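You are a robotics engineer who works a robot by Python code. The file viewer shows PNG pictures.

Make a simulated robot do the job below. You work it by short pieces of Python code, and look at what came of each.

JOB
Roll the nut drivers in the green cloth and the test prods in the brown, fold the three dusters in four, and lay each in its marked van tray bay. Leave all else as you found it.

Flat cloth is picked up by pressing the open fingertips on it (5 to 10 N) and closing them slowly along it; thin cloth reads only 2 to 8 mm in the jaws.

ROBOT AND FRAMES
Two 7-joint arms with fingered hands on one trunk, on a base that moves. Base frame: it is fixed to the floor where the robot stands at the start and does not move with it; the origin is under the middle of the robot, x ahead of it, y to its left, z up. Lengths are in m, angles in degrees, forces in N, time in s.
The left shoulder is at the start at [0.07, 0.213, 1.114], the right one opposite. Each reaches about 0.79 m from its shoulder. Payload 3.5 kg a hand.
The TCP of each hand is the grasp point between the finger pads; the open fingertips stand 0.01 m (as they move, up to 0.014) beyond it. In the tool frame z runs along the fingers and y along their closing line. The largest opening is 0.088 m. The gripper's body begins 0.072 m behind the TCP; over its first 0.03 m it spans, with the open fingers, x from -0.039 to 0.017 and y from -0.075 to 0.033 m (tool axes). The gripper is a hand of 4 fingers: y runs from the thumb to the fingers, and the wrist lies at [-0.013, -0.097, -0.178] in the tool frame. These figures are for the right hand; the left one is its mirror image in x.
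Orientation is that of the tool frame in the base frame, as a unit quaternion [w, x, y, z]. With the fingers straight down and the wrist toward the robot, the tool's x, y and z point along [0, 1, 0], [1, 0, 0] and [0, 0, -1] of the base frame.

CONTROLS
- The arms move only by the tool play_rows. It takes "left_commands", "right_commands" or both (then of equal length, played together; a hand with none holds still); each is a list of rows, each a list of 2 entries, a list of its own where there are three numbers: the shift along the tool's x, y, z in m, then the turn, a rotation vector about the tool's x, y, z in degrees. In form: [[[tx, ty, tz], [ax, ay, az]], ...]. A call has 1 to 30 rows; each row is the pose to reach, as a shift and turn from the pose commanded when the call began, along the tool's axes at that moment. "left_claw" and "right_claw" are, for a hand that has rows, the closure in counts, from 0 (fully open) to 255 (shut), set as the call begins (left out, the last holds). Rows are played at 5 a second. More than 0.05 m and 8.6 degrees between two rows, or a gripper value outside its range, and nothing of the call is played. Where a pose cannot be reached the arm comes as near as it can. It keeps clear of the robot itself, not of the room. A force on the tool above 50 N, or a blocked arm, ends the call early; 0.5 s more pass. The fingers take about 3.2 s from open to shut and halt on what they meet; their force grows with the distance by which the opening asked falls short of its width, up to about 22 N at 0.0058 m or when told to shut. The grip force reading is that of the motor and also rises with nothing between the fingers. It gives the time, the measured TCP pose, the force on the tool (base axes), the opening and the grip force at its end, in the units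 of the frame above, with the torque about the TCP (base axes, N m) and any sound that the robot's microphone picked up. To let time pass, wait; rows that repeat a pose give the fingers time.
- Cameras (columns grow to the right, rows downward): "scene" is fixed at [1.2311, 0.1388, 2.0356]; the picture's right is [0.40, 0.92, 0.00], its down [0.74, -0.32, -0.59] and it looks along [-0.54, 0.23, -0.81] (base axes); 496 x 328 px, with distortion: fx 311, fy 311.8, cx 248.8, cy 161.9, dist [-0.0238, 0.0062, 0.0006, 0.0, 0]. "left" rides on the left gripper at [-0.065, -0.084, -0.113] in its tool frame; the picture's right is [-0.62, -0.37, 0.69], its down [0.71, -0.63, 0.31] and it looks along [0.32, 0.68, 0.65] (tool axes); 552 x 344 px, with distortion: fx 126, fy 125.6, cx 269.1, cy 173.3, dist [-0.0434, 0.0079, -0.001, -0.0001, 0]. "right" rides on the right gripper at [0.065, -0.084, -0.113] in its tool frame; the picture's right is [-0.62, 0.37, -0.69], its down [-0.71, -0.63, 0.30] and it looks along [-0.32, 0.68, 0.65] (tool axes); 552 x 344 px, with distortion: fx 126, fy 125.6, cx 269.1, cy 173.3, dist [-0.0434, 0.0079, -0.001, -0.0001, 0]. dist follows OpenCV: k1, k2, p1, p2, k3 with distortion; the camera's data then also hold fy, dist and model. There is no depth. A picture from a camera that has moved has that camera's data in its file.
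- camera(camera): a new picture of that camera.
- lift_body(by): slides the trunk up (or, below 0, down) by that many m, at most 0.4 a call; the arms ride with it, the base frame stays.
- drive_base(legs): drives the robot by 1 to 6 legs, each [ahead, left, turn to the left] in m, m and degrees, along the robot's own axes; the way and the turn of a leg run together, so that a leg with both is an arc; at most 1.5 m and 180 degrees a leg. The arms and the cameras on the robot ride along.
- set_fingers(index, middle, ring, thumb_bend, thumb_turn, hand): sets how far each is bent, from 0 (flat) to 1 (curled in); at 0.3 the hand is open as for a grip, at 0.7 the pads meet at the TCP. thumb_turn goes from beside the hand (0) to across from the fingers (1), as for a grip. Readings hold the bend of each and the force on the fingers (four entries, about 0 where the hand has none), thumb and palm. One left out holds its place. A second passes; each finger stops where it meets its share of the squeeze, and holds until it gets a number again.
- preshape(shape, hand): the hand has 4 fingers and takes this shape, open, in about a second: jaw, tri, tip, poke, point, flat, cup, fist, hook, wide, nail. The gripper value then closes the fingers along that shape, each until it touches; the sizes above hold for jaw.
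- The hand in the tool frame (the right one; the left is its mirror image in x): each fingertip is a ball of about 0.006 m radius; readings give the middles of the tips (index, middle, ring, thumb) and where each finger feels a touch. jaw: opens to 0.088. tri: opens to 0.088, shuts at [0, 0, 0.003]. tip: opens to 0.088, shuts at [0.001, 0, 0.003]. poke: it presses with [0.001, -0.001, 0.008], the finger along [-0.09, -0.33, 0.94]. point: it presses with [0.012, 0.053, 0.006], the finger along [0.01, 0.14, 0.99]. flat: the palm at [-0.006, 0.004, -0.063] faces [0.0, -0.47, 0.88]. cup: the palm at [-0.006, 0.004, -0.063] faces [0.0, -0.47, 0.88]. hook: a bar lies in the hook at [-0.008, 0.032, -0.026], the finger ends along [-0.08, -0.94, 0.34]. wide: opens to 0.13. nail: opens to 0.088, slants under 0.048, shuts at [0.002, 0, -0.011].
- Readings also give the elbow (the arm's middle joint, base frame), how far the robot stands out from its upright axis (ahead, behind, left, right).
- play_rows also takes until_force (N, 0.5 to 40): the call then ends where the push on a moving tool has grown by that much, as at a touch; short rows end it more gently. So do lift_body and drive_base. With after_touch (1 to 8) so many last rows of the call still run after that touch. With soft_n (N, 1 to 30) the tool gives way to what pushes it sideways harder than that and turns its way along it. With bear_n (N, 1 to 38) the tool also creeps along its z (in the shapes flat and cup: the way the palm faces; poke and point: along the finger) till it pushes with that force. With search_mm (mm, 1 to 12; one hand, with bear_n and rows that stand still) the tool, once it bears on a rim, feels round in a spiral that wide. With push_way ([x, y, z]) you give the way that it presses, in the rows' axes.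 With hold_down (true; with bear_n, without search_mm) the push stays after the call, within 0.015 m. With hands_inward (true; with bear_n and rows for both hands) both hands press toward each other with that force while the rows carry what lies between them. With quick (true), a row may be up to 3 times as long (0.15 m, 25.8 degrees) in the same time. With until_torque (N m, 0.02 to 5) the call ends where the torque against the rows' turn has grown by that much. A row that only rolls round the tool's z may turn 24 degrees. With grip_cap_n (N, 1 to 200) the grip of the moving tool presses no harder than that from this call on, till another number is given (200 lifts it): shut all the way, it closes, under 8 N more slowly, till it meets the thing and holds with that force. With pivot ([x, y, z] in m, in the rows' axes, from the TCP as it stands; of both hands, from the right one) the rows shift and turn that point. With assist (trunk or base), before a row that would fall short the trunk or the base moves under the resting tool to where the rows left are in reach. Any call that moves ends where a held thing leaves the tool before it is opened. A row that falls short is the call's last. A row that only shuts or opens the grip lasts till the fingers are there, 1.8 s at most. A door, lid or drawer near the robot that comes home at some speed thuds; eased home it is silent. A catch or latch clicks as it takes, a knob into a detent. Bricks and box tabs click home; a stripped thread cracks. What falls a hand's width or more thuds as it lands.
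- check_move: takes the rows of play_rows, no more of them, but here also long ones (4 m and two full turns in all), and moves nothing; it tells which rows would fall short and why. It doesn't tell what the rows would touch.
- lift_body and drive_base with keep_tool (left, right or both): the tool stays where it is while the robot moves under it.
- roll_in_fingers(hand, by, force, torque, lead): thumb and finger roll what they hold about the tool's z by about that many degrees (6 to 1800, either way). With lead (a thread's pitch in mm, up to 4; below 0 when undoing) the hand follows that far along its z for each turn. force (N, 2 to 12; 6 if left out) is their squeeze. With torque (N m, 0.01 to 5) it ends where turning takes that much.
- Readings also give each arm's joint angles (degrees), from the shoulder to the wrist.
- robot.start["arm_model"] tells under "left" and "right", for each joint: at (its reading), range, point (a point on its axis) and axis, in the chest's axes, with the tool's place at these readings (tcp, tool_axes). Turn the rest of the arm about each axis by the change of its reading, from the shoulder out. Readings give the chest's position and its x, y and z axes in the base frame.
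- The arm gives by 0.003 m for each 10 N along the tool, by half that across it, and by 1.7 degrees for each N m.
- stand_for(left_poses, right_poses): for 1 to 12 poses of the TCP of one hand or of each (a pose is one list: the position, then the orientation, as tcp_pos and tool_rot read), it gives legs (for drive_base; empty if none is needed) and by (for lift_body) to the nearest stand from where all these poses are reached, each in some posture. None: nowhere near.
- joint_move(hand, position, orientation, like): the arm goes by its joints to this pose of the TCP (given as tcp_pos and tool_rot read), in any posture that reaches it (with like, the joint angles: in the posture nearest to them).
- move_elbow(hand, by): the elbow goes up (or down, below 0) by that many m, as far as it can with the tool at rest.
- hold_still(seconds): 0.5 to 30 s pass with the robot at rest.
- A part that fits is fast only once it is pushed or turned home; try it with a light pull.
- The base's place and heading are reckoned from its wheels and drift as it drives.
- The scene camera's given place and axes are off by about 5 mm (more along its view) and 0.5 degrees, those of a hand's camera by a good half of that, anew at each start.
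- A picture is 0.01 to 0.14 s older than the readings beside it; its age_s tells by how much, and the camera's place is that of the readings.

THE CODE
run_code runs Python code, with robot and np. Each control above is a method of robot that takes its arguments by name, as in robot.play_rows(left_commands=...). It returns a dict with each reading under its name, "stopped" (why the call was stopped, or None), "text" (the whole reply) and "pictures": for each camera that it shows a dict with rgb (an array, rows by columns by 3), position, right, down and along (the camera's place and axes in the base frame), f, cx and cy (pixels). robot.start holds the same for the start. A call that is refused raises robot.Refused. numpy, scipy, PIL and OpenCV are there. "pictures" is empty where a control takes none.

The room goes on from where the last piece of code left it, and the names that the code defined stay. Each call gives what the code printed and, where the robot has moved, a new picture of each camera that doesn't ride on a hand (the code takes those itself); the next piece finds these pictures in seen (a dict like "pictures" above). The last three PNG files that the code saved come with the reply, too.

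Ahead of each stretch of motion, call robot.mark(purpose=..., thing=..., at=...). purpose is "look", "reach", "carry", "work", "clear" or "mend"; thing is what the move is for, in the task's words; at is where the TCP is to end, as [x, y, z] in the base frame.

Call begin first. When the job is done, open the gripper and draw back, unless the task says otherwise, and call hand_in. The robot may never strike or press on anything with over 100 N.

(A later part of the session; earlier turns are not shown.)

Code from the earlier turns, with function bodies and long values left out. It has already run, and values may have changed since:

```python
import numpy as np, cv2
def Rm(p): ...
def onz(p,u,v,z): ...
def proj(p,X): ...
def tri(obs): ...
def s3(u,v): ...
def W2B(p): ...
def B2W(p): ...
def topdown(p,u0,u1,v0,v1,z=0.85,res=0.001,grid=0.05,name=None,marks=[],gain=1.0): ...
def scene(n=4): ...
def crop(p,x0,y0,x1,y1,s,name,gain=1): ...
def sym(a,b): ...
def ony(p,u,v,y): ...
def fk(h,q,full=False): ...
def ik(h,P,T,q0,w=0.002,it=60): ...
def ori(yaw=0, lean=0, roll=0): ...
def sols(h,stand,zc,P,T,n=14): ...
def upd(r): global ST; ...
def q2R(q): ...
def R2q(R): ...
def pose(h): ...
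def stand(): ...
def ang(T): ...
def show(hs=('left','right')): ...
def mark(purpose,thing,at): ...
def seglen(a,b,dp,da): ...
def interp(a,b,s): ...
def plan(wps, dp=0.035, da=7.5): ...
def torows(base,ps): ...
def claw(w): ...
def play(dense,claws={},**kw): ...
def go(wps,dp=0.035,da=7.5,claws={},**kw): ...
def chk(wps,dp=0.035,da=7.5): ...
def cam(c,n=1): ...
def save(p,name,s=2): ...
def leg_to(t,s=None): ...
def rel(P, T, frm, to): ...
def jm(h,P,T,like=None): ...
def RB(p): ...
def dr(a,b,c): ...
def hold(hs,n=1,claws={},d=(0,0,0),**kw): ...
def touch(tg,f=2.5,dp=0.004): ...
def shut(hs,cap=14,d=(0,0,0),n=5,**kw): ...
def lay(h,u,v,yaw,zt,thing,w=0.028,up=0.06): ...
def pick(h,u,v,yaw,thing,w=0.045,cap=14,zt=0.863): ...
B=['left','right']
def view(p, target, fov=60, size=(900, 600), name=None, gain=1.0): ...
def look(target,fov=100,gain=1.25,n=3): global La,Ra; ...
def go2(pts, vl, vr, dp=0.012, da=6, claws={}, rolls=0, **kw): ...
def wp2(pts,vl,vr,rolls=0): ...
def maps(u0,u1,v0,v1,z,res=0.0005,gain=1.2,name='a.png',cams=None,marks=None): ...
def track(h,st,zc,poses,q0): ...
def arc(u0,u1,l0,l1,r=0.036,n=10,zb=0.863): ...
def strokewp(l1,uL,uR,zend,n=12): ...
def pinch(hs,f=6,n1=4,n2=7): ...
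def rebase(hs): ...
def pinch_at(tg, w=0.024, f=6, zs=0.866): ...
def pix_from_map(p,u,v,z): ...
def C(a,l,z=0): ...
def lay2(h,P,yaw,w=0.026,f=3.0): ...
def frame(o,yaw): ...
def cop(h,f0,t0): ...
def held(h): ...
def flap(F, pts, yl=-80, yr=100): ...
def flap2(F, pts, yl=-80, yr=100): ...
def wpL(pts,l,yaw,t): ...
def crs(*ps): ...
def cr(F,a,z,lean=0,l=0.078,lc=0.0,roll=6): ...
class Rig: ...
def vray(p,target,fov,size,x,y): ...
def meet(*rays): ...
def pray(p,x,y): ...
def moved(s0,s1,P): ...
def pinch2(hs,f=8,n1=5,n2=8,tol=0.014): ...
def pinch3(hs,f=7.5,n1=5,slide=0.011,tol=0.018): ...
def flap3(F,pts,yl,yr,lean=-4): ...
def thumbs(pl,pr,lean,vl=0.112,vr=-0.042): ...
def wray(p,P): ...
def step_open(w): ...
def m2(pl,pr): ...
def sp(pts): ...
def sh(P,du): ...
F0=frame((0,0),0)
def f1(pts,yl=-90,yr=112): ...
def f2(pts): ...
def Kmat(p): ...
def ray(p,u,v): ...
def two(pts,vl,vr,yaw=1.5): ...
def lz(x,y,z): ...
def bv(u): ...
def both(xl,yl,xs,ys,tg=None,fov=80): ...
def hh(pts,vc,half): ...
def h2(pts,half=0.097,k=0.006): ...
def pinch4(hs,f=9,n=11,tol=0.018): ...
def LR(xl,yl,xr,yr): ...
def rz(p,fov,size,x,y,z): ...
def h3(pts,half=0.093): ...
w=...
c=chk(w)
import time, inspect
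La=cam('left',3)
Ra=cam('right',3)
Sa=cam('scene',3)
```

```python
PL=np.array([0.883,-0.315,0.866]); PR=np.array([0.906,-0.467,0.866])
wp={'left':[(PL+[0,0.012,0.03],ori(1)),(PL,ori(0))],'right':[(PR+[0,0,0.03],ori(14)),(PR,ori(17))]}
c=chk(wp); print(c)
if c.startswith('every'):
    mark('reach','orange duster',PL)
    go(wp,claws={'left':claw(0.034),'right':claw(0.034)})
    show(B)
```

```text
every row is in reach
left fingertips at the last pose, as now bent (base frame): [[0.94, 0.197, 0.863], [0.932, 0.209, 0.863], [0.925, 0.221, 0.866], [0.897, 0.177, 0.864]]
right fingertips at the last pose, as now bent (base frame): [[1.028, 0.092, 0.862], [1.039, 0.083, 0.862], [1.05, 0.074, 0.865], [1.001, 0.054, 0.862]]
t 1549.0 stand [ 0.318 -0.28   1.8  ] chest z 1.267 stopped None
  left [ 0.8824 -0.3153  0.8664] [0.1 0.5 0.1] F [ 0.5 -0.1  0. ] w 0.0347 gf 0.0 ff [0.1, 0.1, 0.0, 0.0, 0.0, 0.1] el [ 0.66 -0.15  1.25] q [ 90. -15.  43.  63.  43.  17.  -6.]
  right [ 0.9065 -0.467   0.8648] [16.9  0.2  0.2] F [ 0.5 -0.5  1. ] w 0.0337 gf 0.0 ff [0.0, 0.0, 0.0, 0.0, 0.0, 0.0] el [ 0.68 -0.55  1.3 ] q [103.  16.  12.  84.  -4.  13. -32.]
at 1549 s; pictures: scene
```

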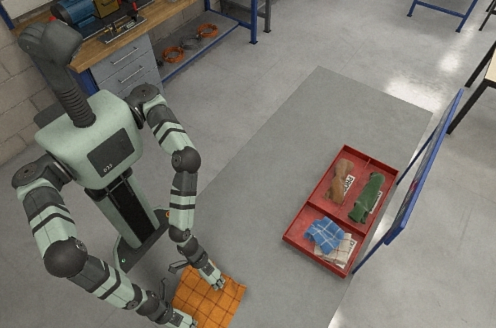

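```python
mark('work','orange duster',(0.89,-0.39,0.915))
pinch2(B)
show(B)
pl=pose('left')[0].copy(); pr=pose('right')[0].copy()
go({'left':[(np.array([pl[0],pl[1],0.885]),ori(0)),(np.array([pl[0],pl[1]+0.003,0.915]),ori(0))],'right':[(np.array([pr[0],pr[1],0.885]),ori(17)),(np.array([pr[0],pr[1],0.915]),ori(17))]},dp=0.015)
show(B); print(held('left'),held('right'))
La=cam('left',3); Ra=cam('right',3); Sa=cam('scene',3)
view(La,(0.89,-0.29,0.89),fov=100,size=(1000,700),name='a.png',gain=1.2)
view(Ra,(0.89,-0.33,0.89),fov=100,size=(1000,700),name='b.png',gain=1.2)
view(Sa,(0.84,-0.35,0.89),fov=22,size=(900,700),name='c.png',gain=1.2)
```

```text
cop {'left': (array([ 0.4, -0.2, -9.2]), array([-0.002 , -0.0033])), 'right': (array([-0.1, -0.7, -7.9]), array([-0.0055, -0.0111]))}
gap {'left': 0.0093, 'right': -0.003}
t 1554.2 stand [ 0.318 -0.28   1.8  ] chest z 1.2671 stopped None
  left [ 0.8834 -0.3162  0.8622] [ 0.1  0.1 -0.2] F [ 0.6 -1.3  7.9] w 0.0 gf 20.1 ff [0.0, 0.0, 0.0, 0.0, 0.1, 0.0] el [ 0.66 -0.15  1.24] q [ 89. -15.  43.  61.  42.  17.  -7.]
  right [ 0.9069 -0.4667  0.861 ] [16.9  0.   0.1] F [ 0.1 -0.1  7.7] w 0.0 gf 19.6 ff [0.1, 0.0, 0.0, 0.1, 0.0, 0.1] el [ 0.68 -0.55  1.3 ] q [102.  16.  12.  83.  -4.  13. -32.]
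t 1556.4 stand [ 0.318 -0.28   1.8  ] chest z 1.2668 stopped None
  left [ 0.8829 -0.3121  0.9101] [-0.2  0.4  0.2] F [ 0.6  0.1 -0.1] w 0.0 gf 19.9 ff [0.1, 0.0, 0.0, 0.0, 0.0, 0.1] el [ 0.66 -0.14  1.29] q [ 98. -12.  46.  70.  46.  16.  -4.]
  right [ 0.9063 -0.4666  0.9107] [17.2  0.3  0. ] F [ 0.6 -0.5  0.5] w 0.0 gf 3.1 ff [0.0, 0.0, 0.0, 0.0, 0.0, 0.1] el [ 0.67 -0.56  1.34] q [111.  17.  11.  90.  -2.  12. -31.]
0.0081 0.0034
at 1557 s; pictures: scene, a.png, b.png, c.png
```

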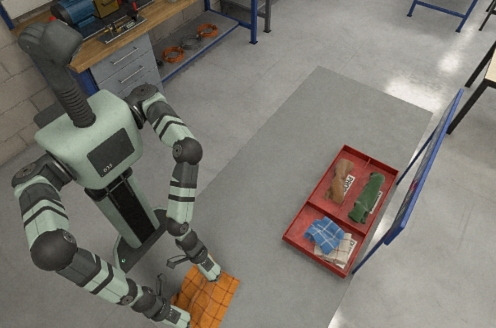

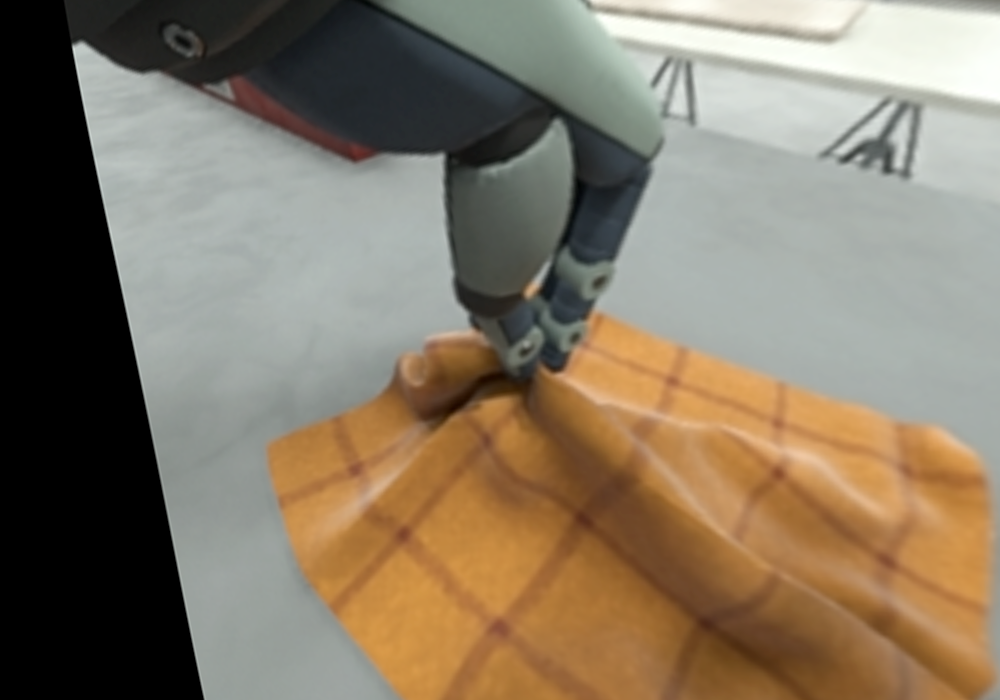

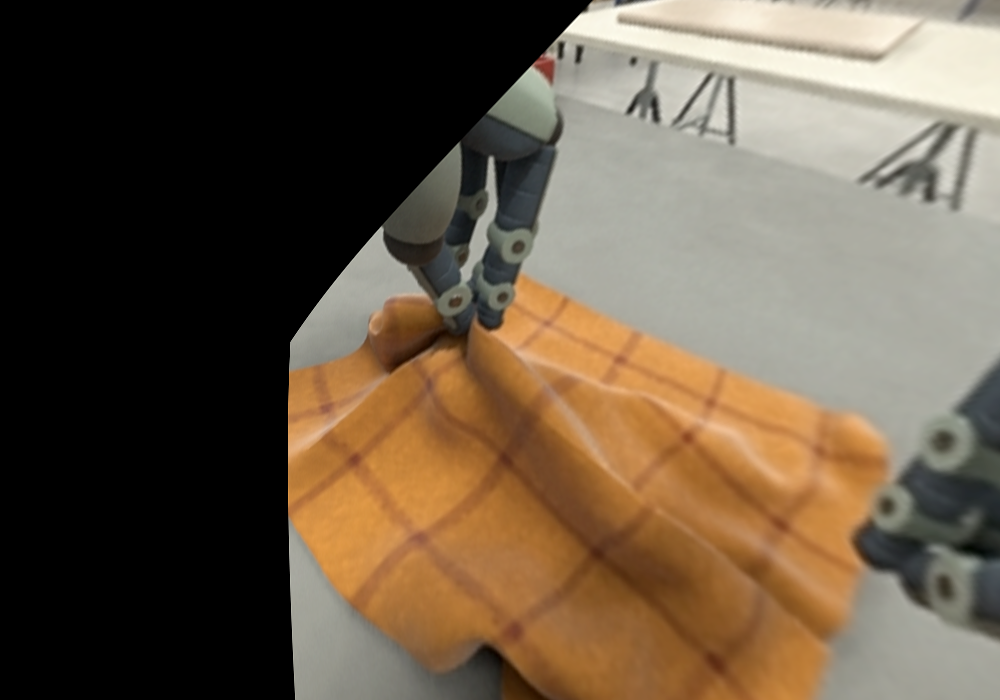

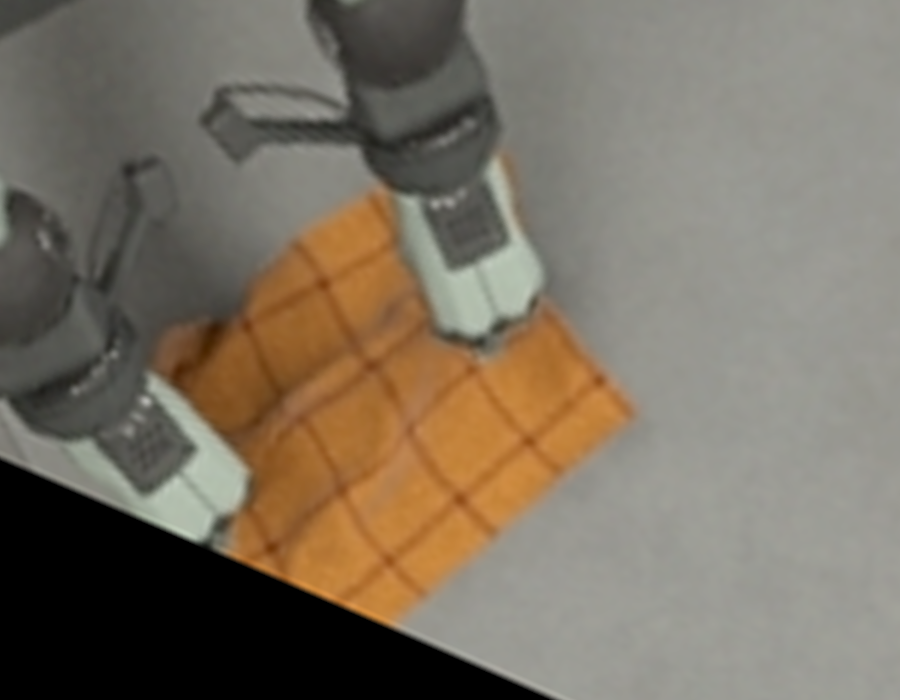

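```python
maps(0.68,1.10,-0.58,-0.16,0.865,res=0.0006,gain=1.2,name='a.png')
view(Ra,(0.89,-0.43,0.87),fov=90,size=(1000,700),name='b.png',gain=1.2)
view(La,(0.88,-0.27,0.88),fov=50,size=(1000,700),name='c.png',gain=1.2)
```

```text
at 1557 s; pictures: a.png, b.png, c.png
```

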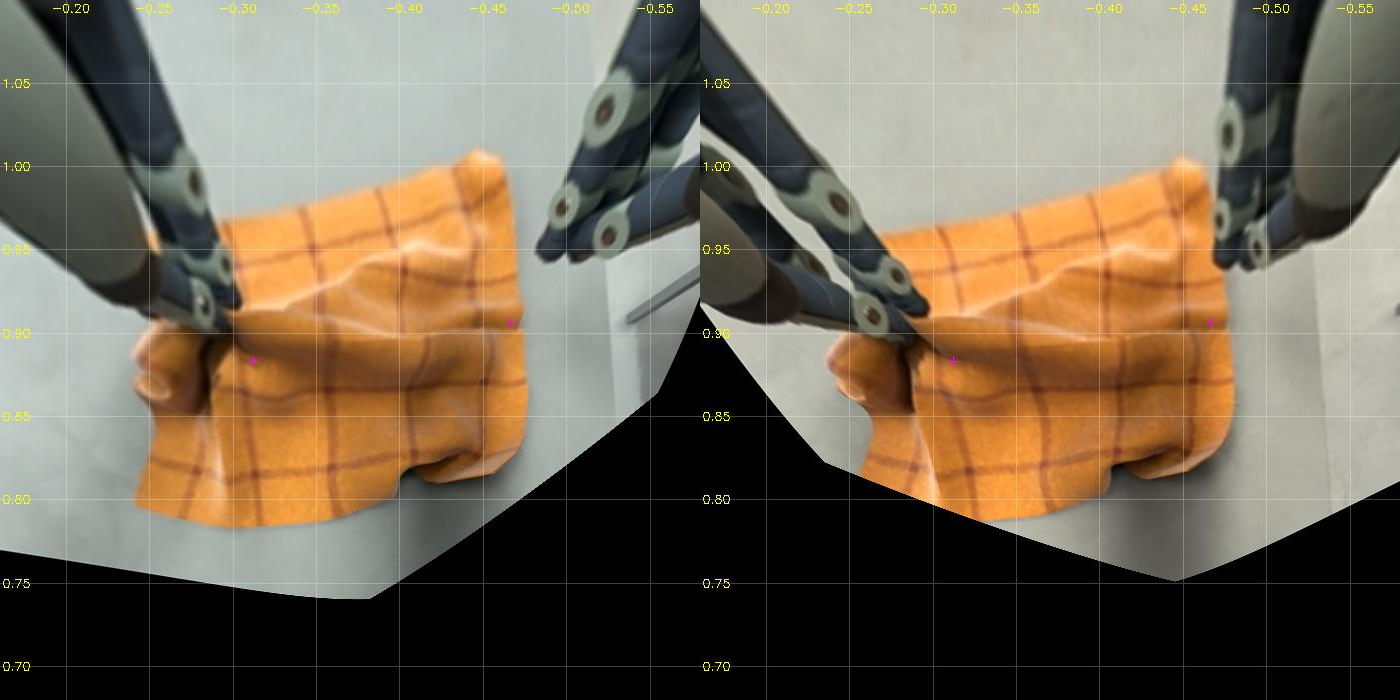

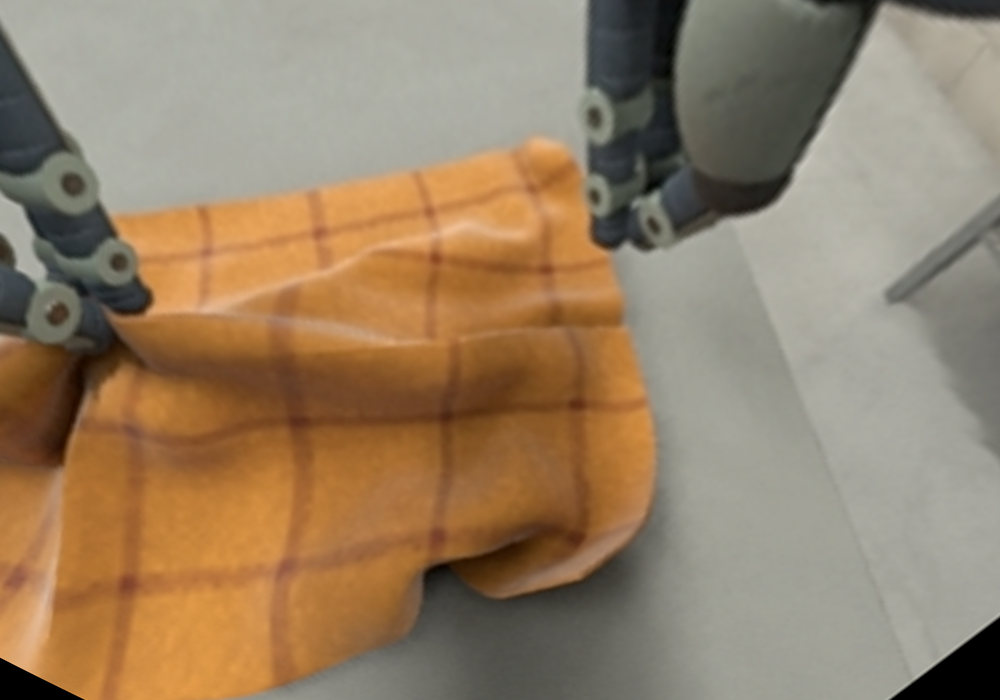

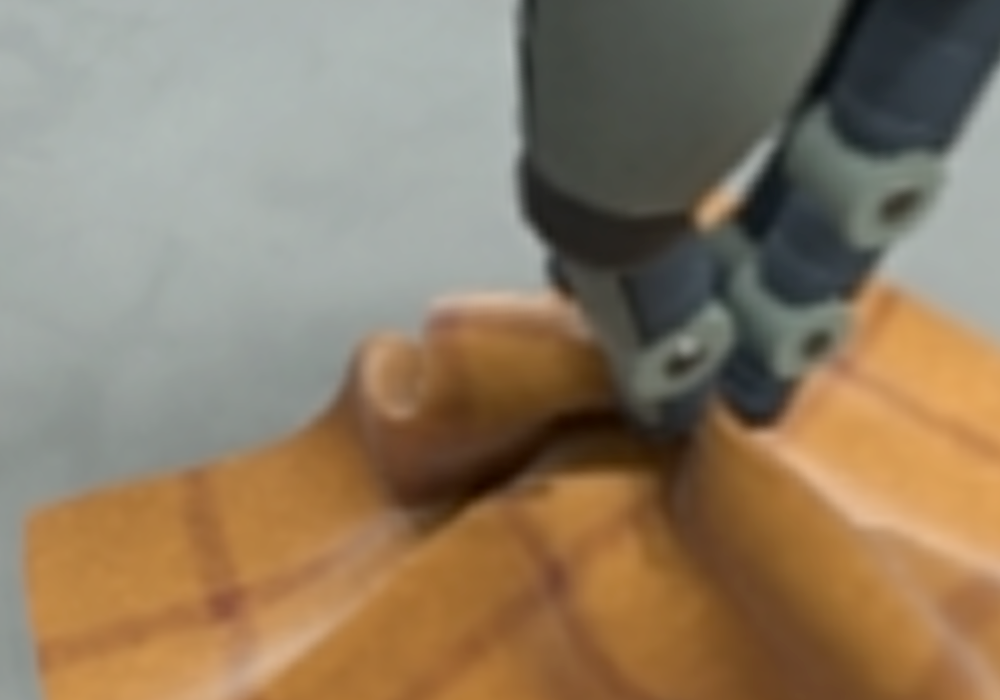

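```python
PR=np.array([0.900,-0.455,0.866])
mark('mend','orange duster',PR)
hold(['right'],n=5,claws={'right':claw(0.038)})
wp={'right':[(PR+[0,0,0.02],ori(16)),(PR,ori(16))]}
c=chk(wp); print(c[:30])
go(wp,dp=0.02)
show(B)
Ra=cam('right',3)
view(Ra,(0.90,-0.455,0.87),fov=60,size=(1000,700),name='a.png',gain=1.2)
```

```text
every row is in reach
right fi
t 1559.5 stand [ 0.318 -0.28   1.8  ] chest z 1.2669 stopped None
  left [ 0.8832 -0.3124  0.9099] [-0.3  0.5  0.2] F [ 0.6 -0.  -0.1] w 0.0 gf 19.7 ff [0.0, 0.0, 0.1, 0.0, 0.0, 0.0] el [ 0.66 -0.14  1.29] q [ 98. -13.  46.  70.  46.  15.  -4.]
  right [ 0.8997 -0.4559  0.8655] [16.1  0.1 -0.3] F [ 0.5 -0.5  1. ] w 0.037 gf 0.1 ff [0.0, 0.1, 0.0, 0.1, 0.0, 0.1] el [ 0.68 -0.55  1.31] q [104.  14.  12.  87.  -2.  16. -30.]
at 1560 s; pictures: scene, a.png
```

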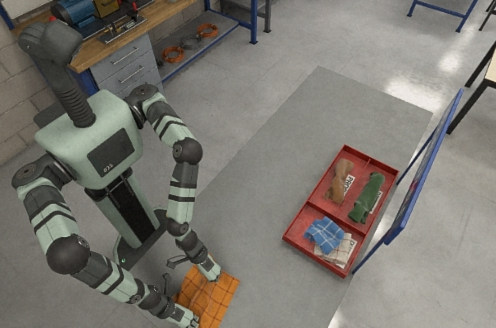

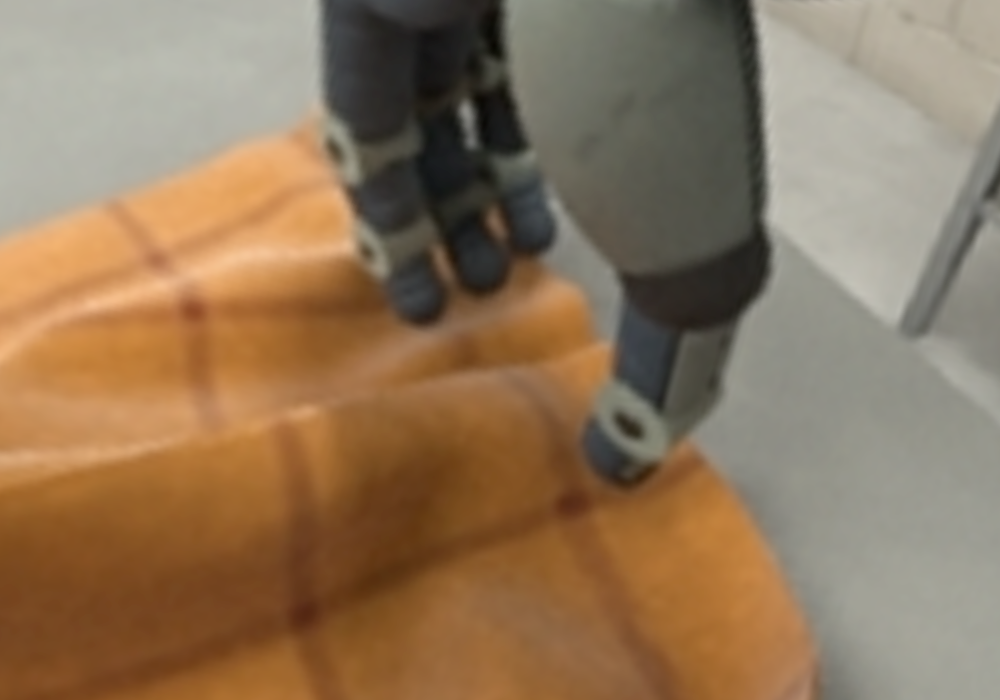

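```python
mark('work','orange duster',(0.89,-0.39,0.915))
pinch2(['right'],f=7)
pr=pose('right')[0].copy()
go({'right':[(np.array([pr[0],pr[1],0.88]),ori(16)),(np.array([pr[0],pr[1]-0.005,0.912]),ori(17))]},dp=0.015)
show(B); print(held('left'),held('right'))
La=cam('left',3); Ra=cam('right',3)
view(Ra,(0.90,-0.43,0.89),fov=80,size=(1000,700),name='a.png',gain=1.2)
```

```text
cop {'right': (array([-0.3, -0.3, -4.2]), array([0.0082, 0.0195]))}
cop {'right': (array([ 0.1, -0.4, -7.4]), array([-0.0011, -0.0225]))}
gap {'right': 0.0127}
t 1568.3 stand [ 0.318 -0.28   1.8  ] chest z 1.267 stopped None
  left [ 0.8827 -0.3122  0.9103] [-0.3  0.4  0.2] F [ 0.5 -0.1  0. ] w 0.0 gf 19.6 ff [0.1, 0.0, 0.0, 0.0, 0.0, 0.0] el [ 0.66 -0.14  1.29] q [ 98. -12.  46.  70.  46.  15.  -4.]
  right [ 0.899  -0.4606  0.9097] [16.8  0.   0.1] F [ 0.6 -0.5  0.7] w 0.0 gf 19.9 ff [0.0, 0.0, 0.0, 0.0, 0.0, 0.0] el [ 0.67 -0.56  1.35] q [112.  16.  11.  92.  -2.  14. -30.]
0.0081 0.0131
at 1568 s; pictures: scene, a.png
```

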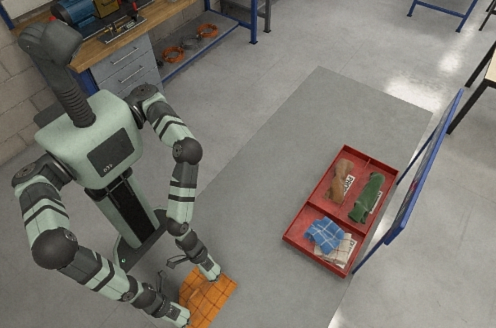

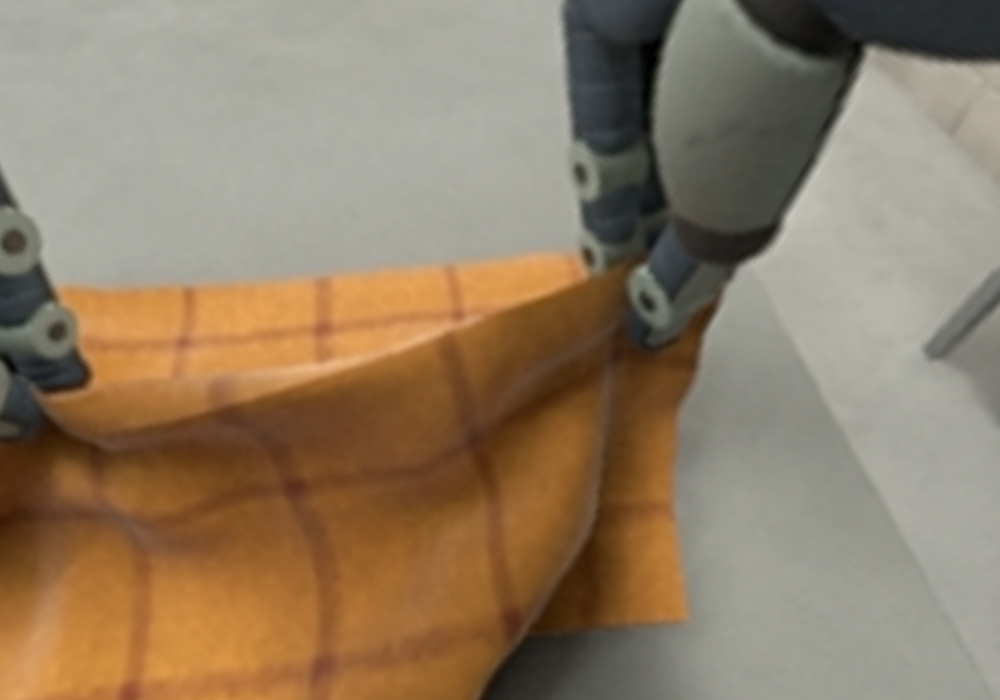

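```python
wp={'left':[(np.array([0.878,-0.308,0.96]),ori(-1)),(np.array([0.855,-0.285,1.01]),ori(-3)),(np.array([0.78,-0.20,1.02]),ori(-6))],
    'right':[(np.array([0.893,-0.459,0.96]),ori(16)),(np.array([0.865,-0.437,1.01]),ori(15)),(np.array([0.783,-0.353,1.02]),ori(12))]}
c=chk(wp); print(c[:200])
if c.startswith('every'):
    mark('work','orange duster',(0.78,-0.275,1.02))
    go(wp,dp=0.025)
    show(B); print(held('left'),held('right'))
    La=cam('left',3); Ra=cam('right',3); Sa=cam('scene',3)
    view(La,(0.78,-0.22,0.95),fov=90,size=(1000,700),name='a.png',gain=1.2)
    view(Ra,(0.78,-0.30,0.95),fov=90,size=(1000,700),name='b.png',gain=1.2)
    view(Sa,(0.74,-0.30,0.95),fov=22,size=(900,700),name='c.png',gain=1.2)
```

```text
every row is in reach
left fingertips at the last pose, as now bent (base frame): [[0.775, 0.229, 1.016], [0.769, 0.24, 1.017], [0.758, 0.255, 1.019], [0.765, 0.232, 1.017]]
right fingertips at the la
t 1571.1 stand [ 0.318 -0.28   1.8  ] chest z 1.2665 stopped None
  left [ 0.7798 -0.1991  1.0195] [-6.   0.1  0.1] F [ 0.4 -0.  -0.3] w 0.0 gf 20.1 ff [0.0, 0.0, 0.0, 0.0, 0.0, 0.1] el [ 0.63 -0.    1.41] q [122.  14.  50. 122.  51.  25.   3.]
  right [ 0.7834 -0.3527  1.0189] [12.2  0.   0.1] F [ 0.5 -0.4  0.7] w 0.0 gf 19.9 ff [0.0, 0.0, 0.0, 0.0, 0.1, 0.0] el [ 0.61 -0.48  1.47] q [137.   1.  25. 126.  20.  23.   4.]
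0.009 0.0126
at 1572 s; pictures: scene, a.png, b.png, c.png
```

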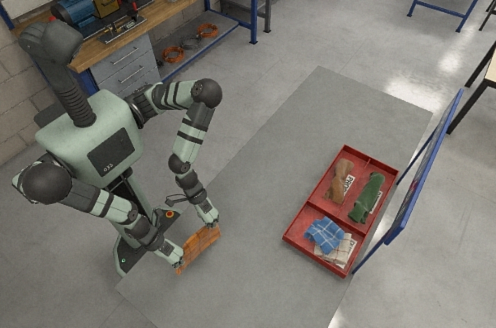

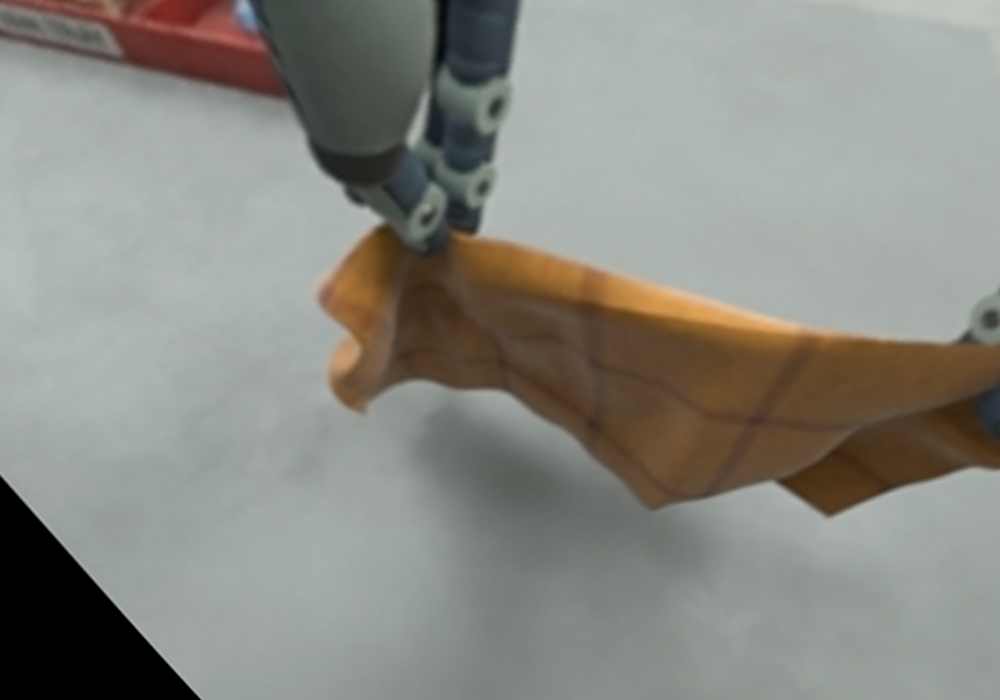

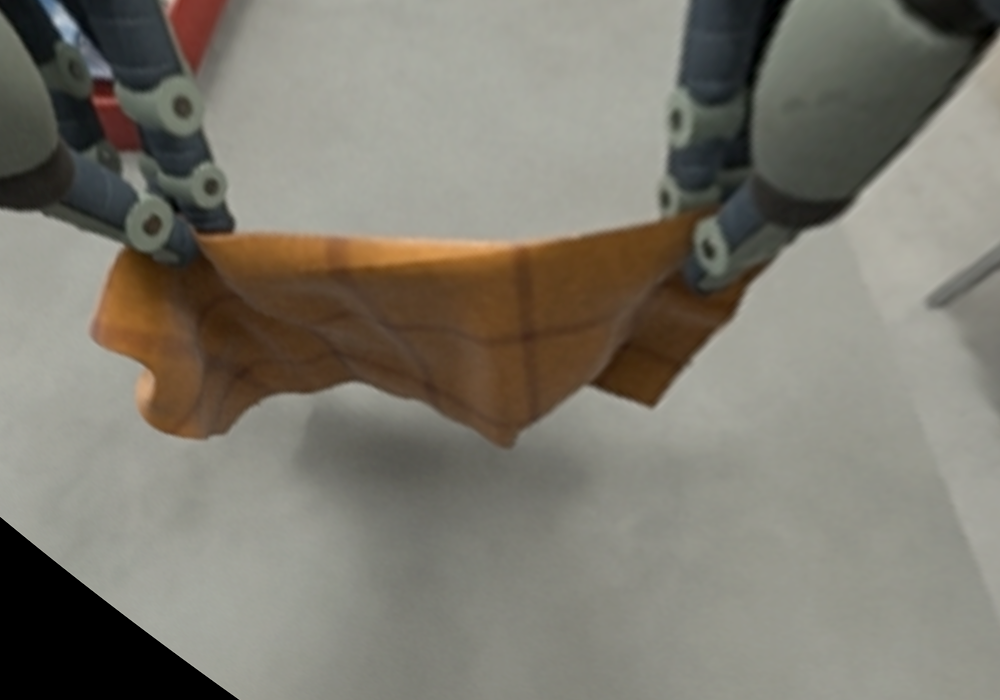

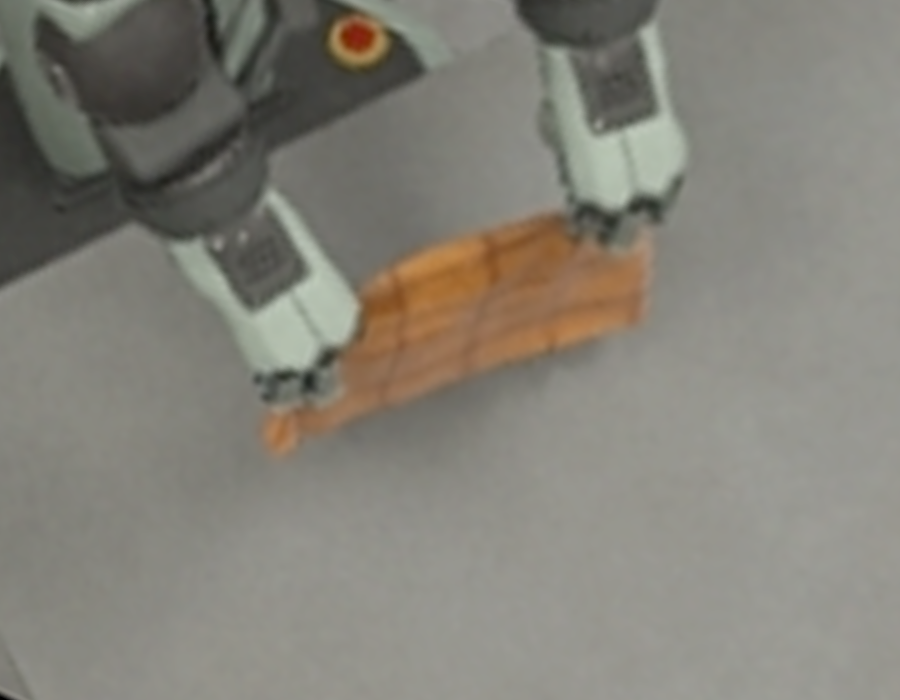

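```python
pl,Tl=np.array([0.78,-0.199,1.02]),ori(-6); pr,Tr=np.array([0.783,-0.354,1.02]),ori(12)
ds=[(0,0.02,0.075),(0,-0.02,0.0),(0,0.03,0.075),(0,-0.02,0.0),(0,0.03,0.075),(0,0,0),(0,0,0)]
wp={'left':[(pl+d,Tl) for d in np.array(ds)],'right':[(pr+d,Tr) for d in np.array(ds)]}
c=chk(wp); print(c[:100])
if c.startswith('every'):
    mark('work','orange duster',(0.78,-0.275,1.02))
    play(wp,quick=True)
    show(B); print(held('left'),held('right'))
    La=cam('left',3); Ra=cam('right',3); Sa=cam('scene',3)
    view(La,(0.78,-0.22,0.95),fov=90,size=(1000,700),name='a.png',gain=1.3)
    view(Ra,(0.78,-0.30,0.95),fov=90,size=(1000,700),name='b.png',gain=1.3)
    view(Sa,(0.74,-0.30,0.95),fov=22,size=(900,700),name='c.png',gain=1.2)
```

```text
every row is in reach
left fingertips at the last pose, as now bent (base frame): [[0.776, 0.229, 1.
t 1574.5 stand [ 0.318 -0.28   1.8  ] chest z 1.2675 stopped None
  left [ 0.7815 -0.2006  1.0194] [-6.  -0.2 -0.1] F [ 0.2 -0.2 -0.1] w 0.0 gf 19.5 ff [0.0, 0.0, 0.1, 0.1, 0.1, 0.1] el [ 0.63 -0.    1.41] q [122.  14.  50. 121.  50.  25.   3.]
  right [ 0.785  -0.3551  1.0189] [11.8  0.  -0.3] F [ 0.6 -0.2  0.6] w 0.0 gf 20.4 ff [0.0, 0.0, 0.0, 0.0, 0.0, 0.0] el [ 0.61 -0.48  1.46] q [137.   2.  25. 125.  21.  23.   4.]
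0.0082 0.0126
at 1576 s; pictures: scene, a.png, b.png, c.png
```

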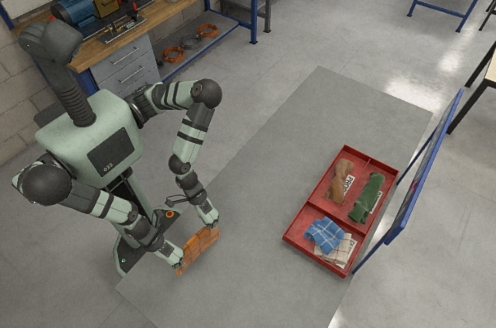

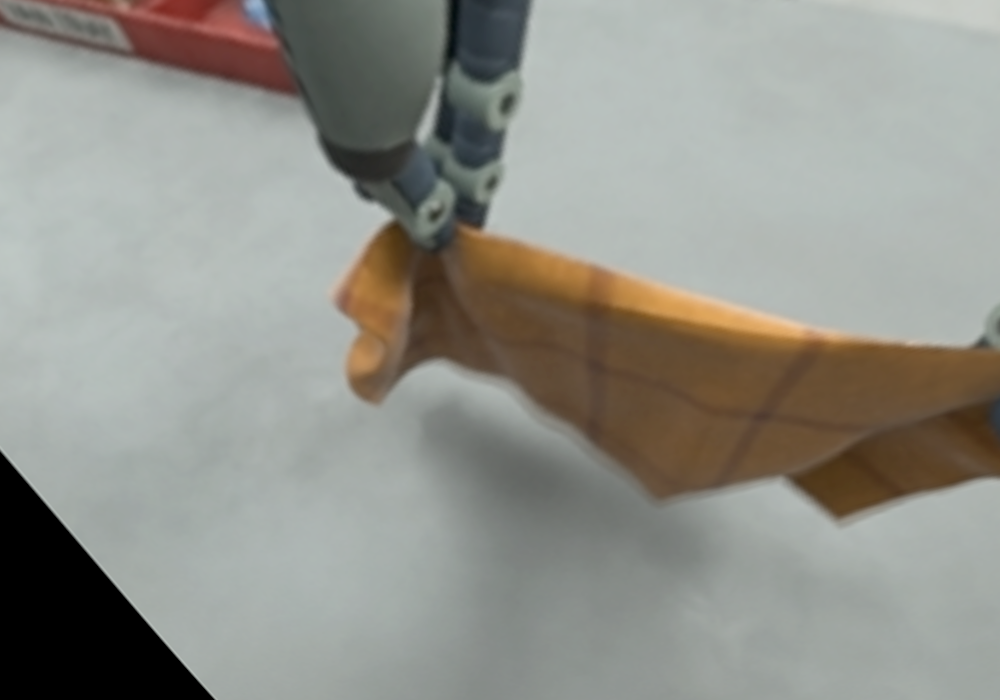

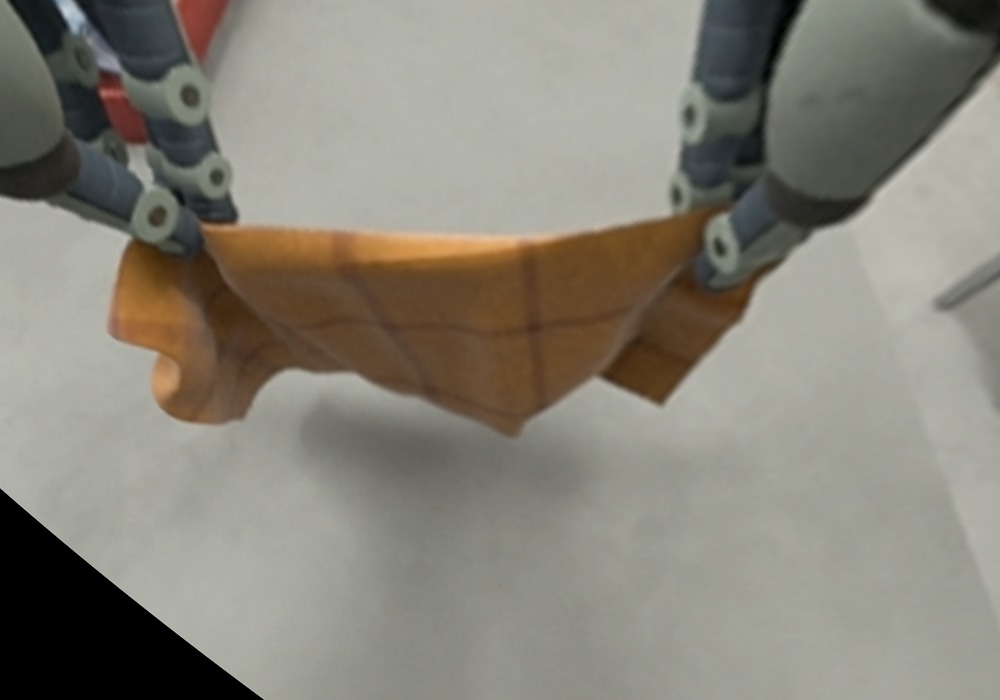

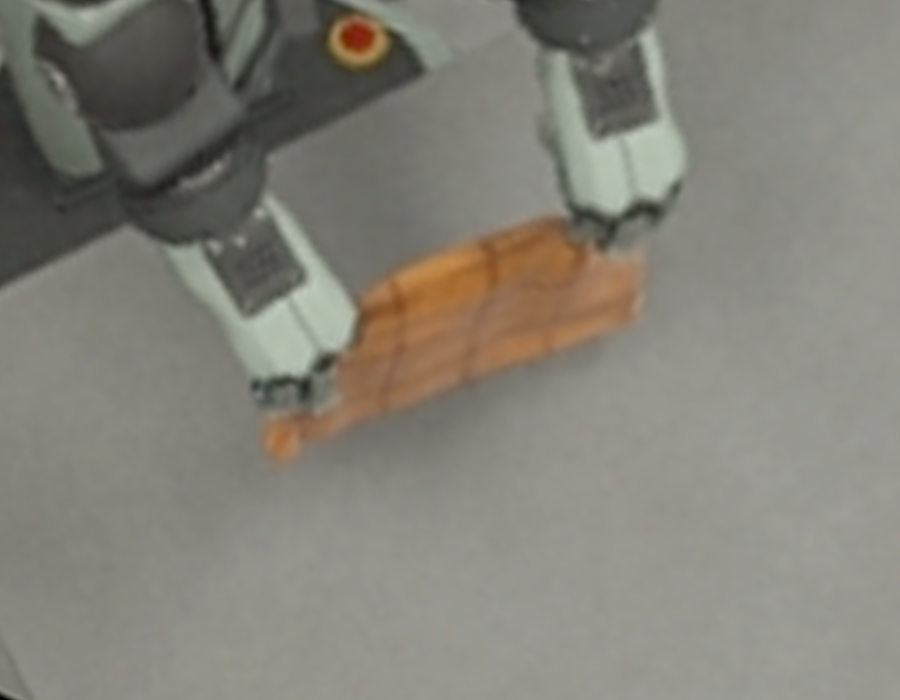

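```python
u0=0.785
pts=[(u0+0.004,0.995,3,0),(u0+.018,0.978,5,-0.003),(u0+.043,0.96,8,-0.007),(u0+.078,0.93,10,-0.012),(u0+.108,0.897,13,-0.016),(u0+.13,0.876,15,-0.02),(u0+.15,0.873,15,-0.022)]
wp={'left':[(np.array([u,-0.2+dv,z]),ori(-5,l)) for u,z,l,dv in pts],'right':[(np.array([u+0.003,-0.356+dv,z+0.001]),ori(11,l)) for u,z,l,dv in pts]}
for (P,T),(P2,T2) in zip(wp['left'],wp['right']):
    cl=P+T@np.array([-0.065,-0.084,-0.113]); cr=P2+T2@np.array([0.065,-0.084,-0.113]); print(np.round(cl-cr,3),end=' ')
c=chk(wp); print(c[:100])
if c.startswith('every'):
    mark('work','orange duster',(0.935,-0.3,0.873))
    go(wp,dp=0.015)
    show(B); print(held('left'),held('right'))
    La=cam('left',3); Ra=cam('right',3); Sa=cam('scene',3)
    maps(0.70,1.04,-0.48,-0.06,0.862,res=0.0006,gain=1.2,name='a.png')
    view(La,(0.88,-0.20,0.87),fov=80,size=(1000,700),name='b.png',gain=1.3)
    view(Sa,(0.83,-0.31,0.87),fov=20,size=(900,700),name='c.png',gain=1.2)
```

```text
[ 0.003  0.049 -0.001] [ 0.003  0.048 -0.001] [ 0.003  0.046 -0.001] [ 0.003  0.045 -0.001] [ 0.003  0.043 -0.001] [ 0.003  0.042 -0.001] [ 0.003  0.042 -0.001] every row is in reach
left fingertips at the last pose, as now bent (base frame): [[0.916, 0.291, 0.
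t 1580.3 stand [ 0.318 -0.28   1.8  ] chest z 1.2671 stopped None
  left [ 0.937  -0.2232  0.8725] [-5.  14.8  0.4] F [ 0.4 -0.3  0.1] w 0.0 gf 20.6 ff [0.0, 0.1, 0.0, 0.0, 0.0, 0.0] el [ 0.67 -0.12  1.23] q [ 88.  -9.  37.  40.  36. -16. -28.]
  right [ 0.9381 -0.378   0.874 ] [11.4 14.8  0. ] F [1.2 0.1 1.1] w 0.0 gf 20.1 ff [0.0, 0.0, 0.0, 0.0, 0.0, 0.0] el [ 0.69 -0.46  1.28] q [ 98.  -2.  15.  59.  12. -16. -14.]
0.0082 0.0127
at 1580 s; pictures: scene, a.png, b.png, c.png
```

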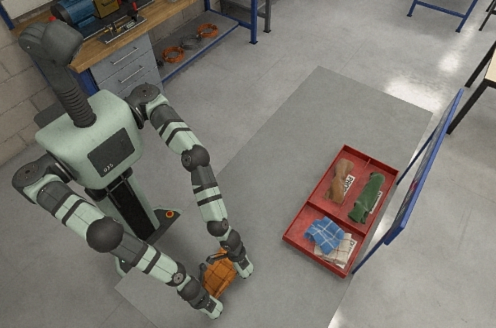

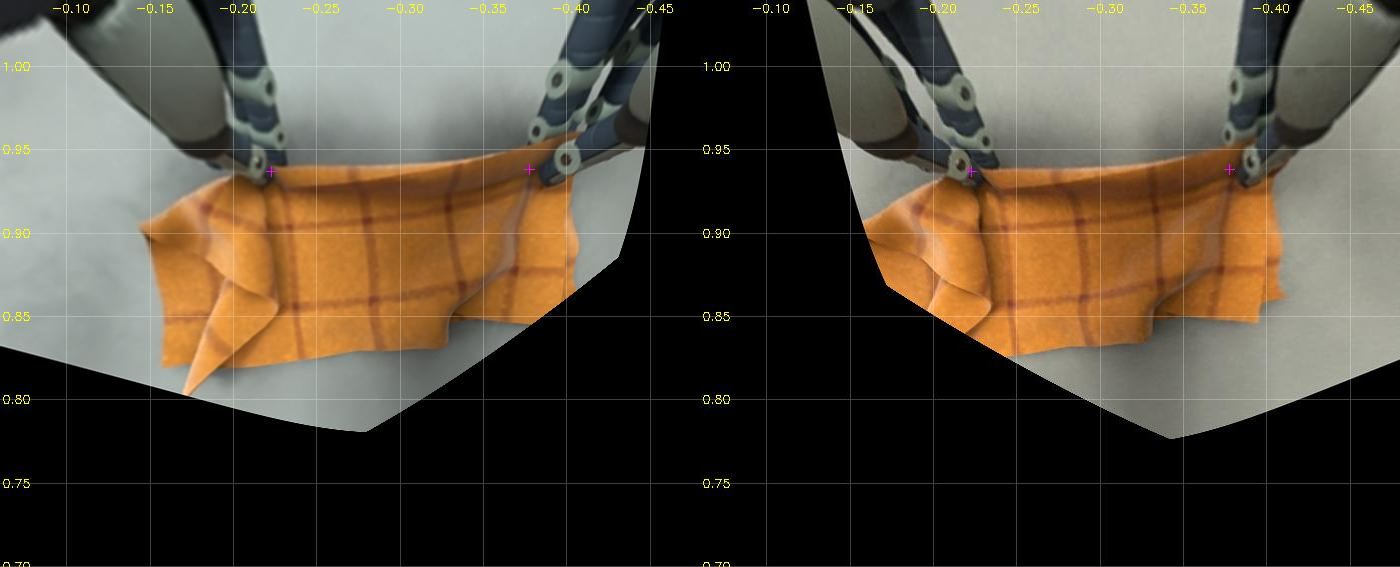

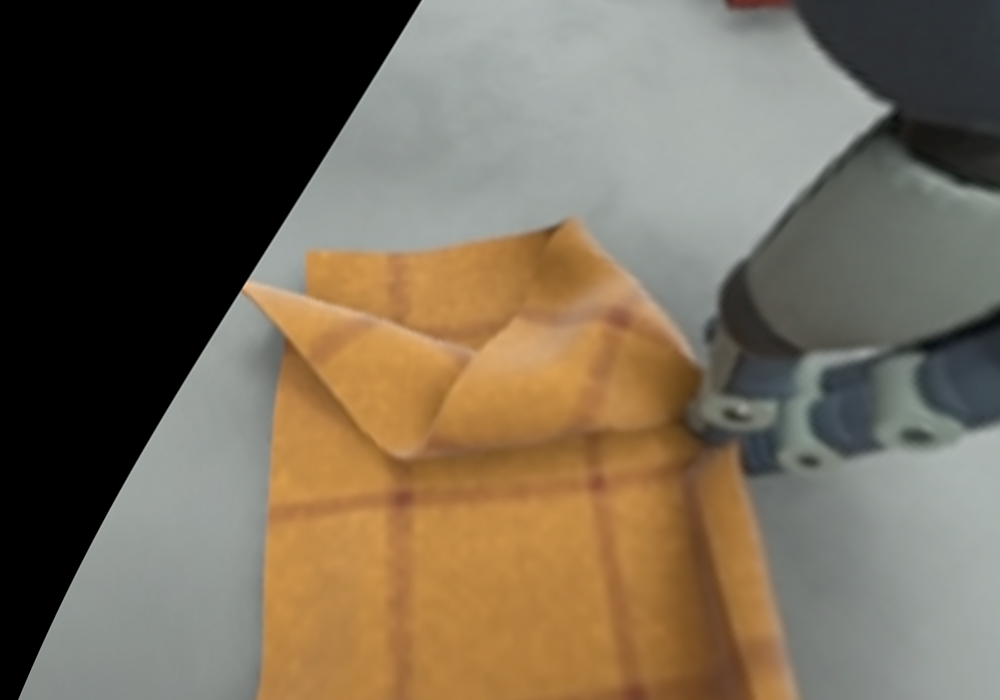

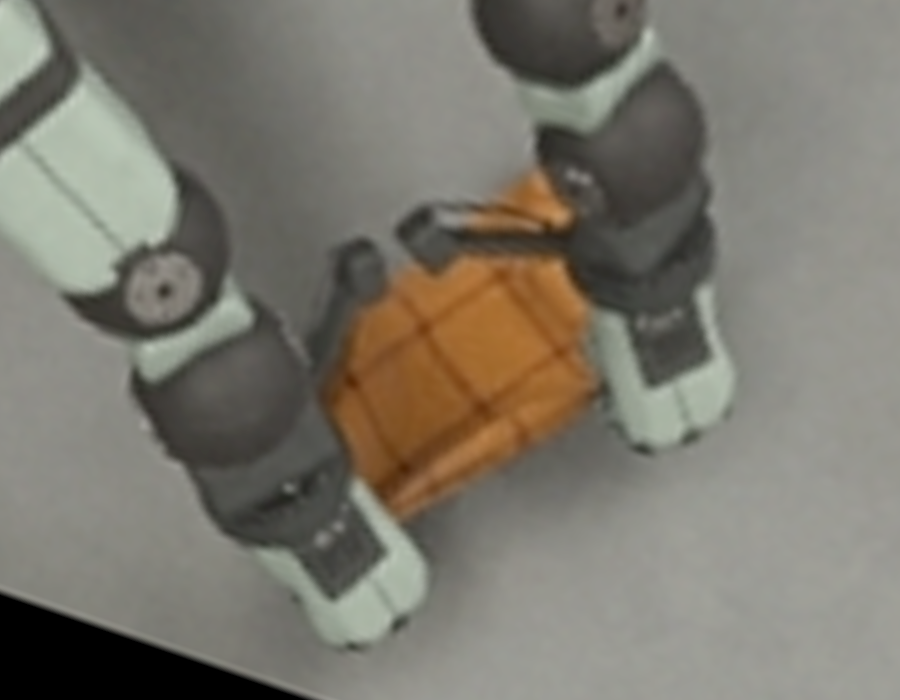

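```python
mark('clear','orange duster',(0.93,-0.18,0.92))
hold(['left'],n=4,claws={'left':claw(0.028)})
wp={'left':[(np.array([0.937,-0.222,0.895]),ori(-5,12)),(np.array([0.93,-0.18,0.925]),ori(10,3))]}
print(chk(wp)[:40])
go(wp,dp=0.02,claws={'left':claw(0.03)})
show(B)
La=cam('left',3); Ra=cam('right',3); Sa=cam('scene',3)
maps(0.76,1.0,-0.32,-0.10,0.865,res=0.0003,gain=1.25,name='a.png')
view(La,(0.88,-0.19,0.87),fov=60,size=(1000,700),name='b.png',gain=1.3)
view(Ra,(0.88,-0.19,0.87),fov=45,size=(1000,700),name='c.png',gain=1.3)
```

```text
every row is in reach
left fingertips at
t 1583.5 stand [ 0.318 -0.28   1.8  ] chest z 1.268 stopped None
  left [ 0.9287 -0.1786  0.9251] [10.2  3.4 -0.4] F [ 0.3 -0.1 -0.2] w 0.0304 gf 0.0 ff [0.0, 0.0, 0.0, 0.1, 0.1, 0.0] el [ 0.67 -0.05  1.3 ] q [ 99.   5.  46.  71.  44.  12. -10.]
  right [ 0.9391 -0.3771  0.8741] [11.3 14.9  0.1] F [ 1.6 -0.3  1.4] w 0.0 gf 19.8 ff [0.0, 0.0, 0.0, 0.0, 0.0, 0.0] el [ 0.69 -0.46  1.28] q [ 97.  -2.  15.  58.  12. -16. -14.]
at 1583 s; pictures: scene, a.png, b.png, c.png
```

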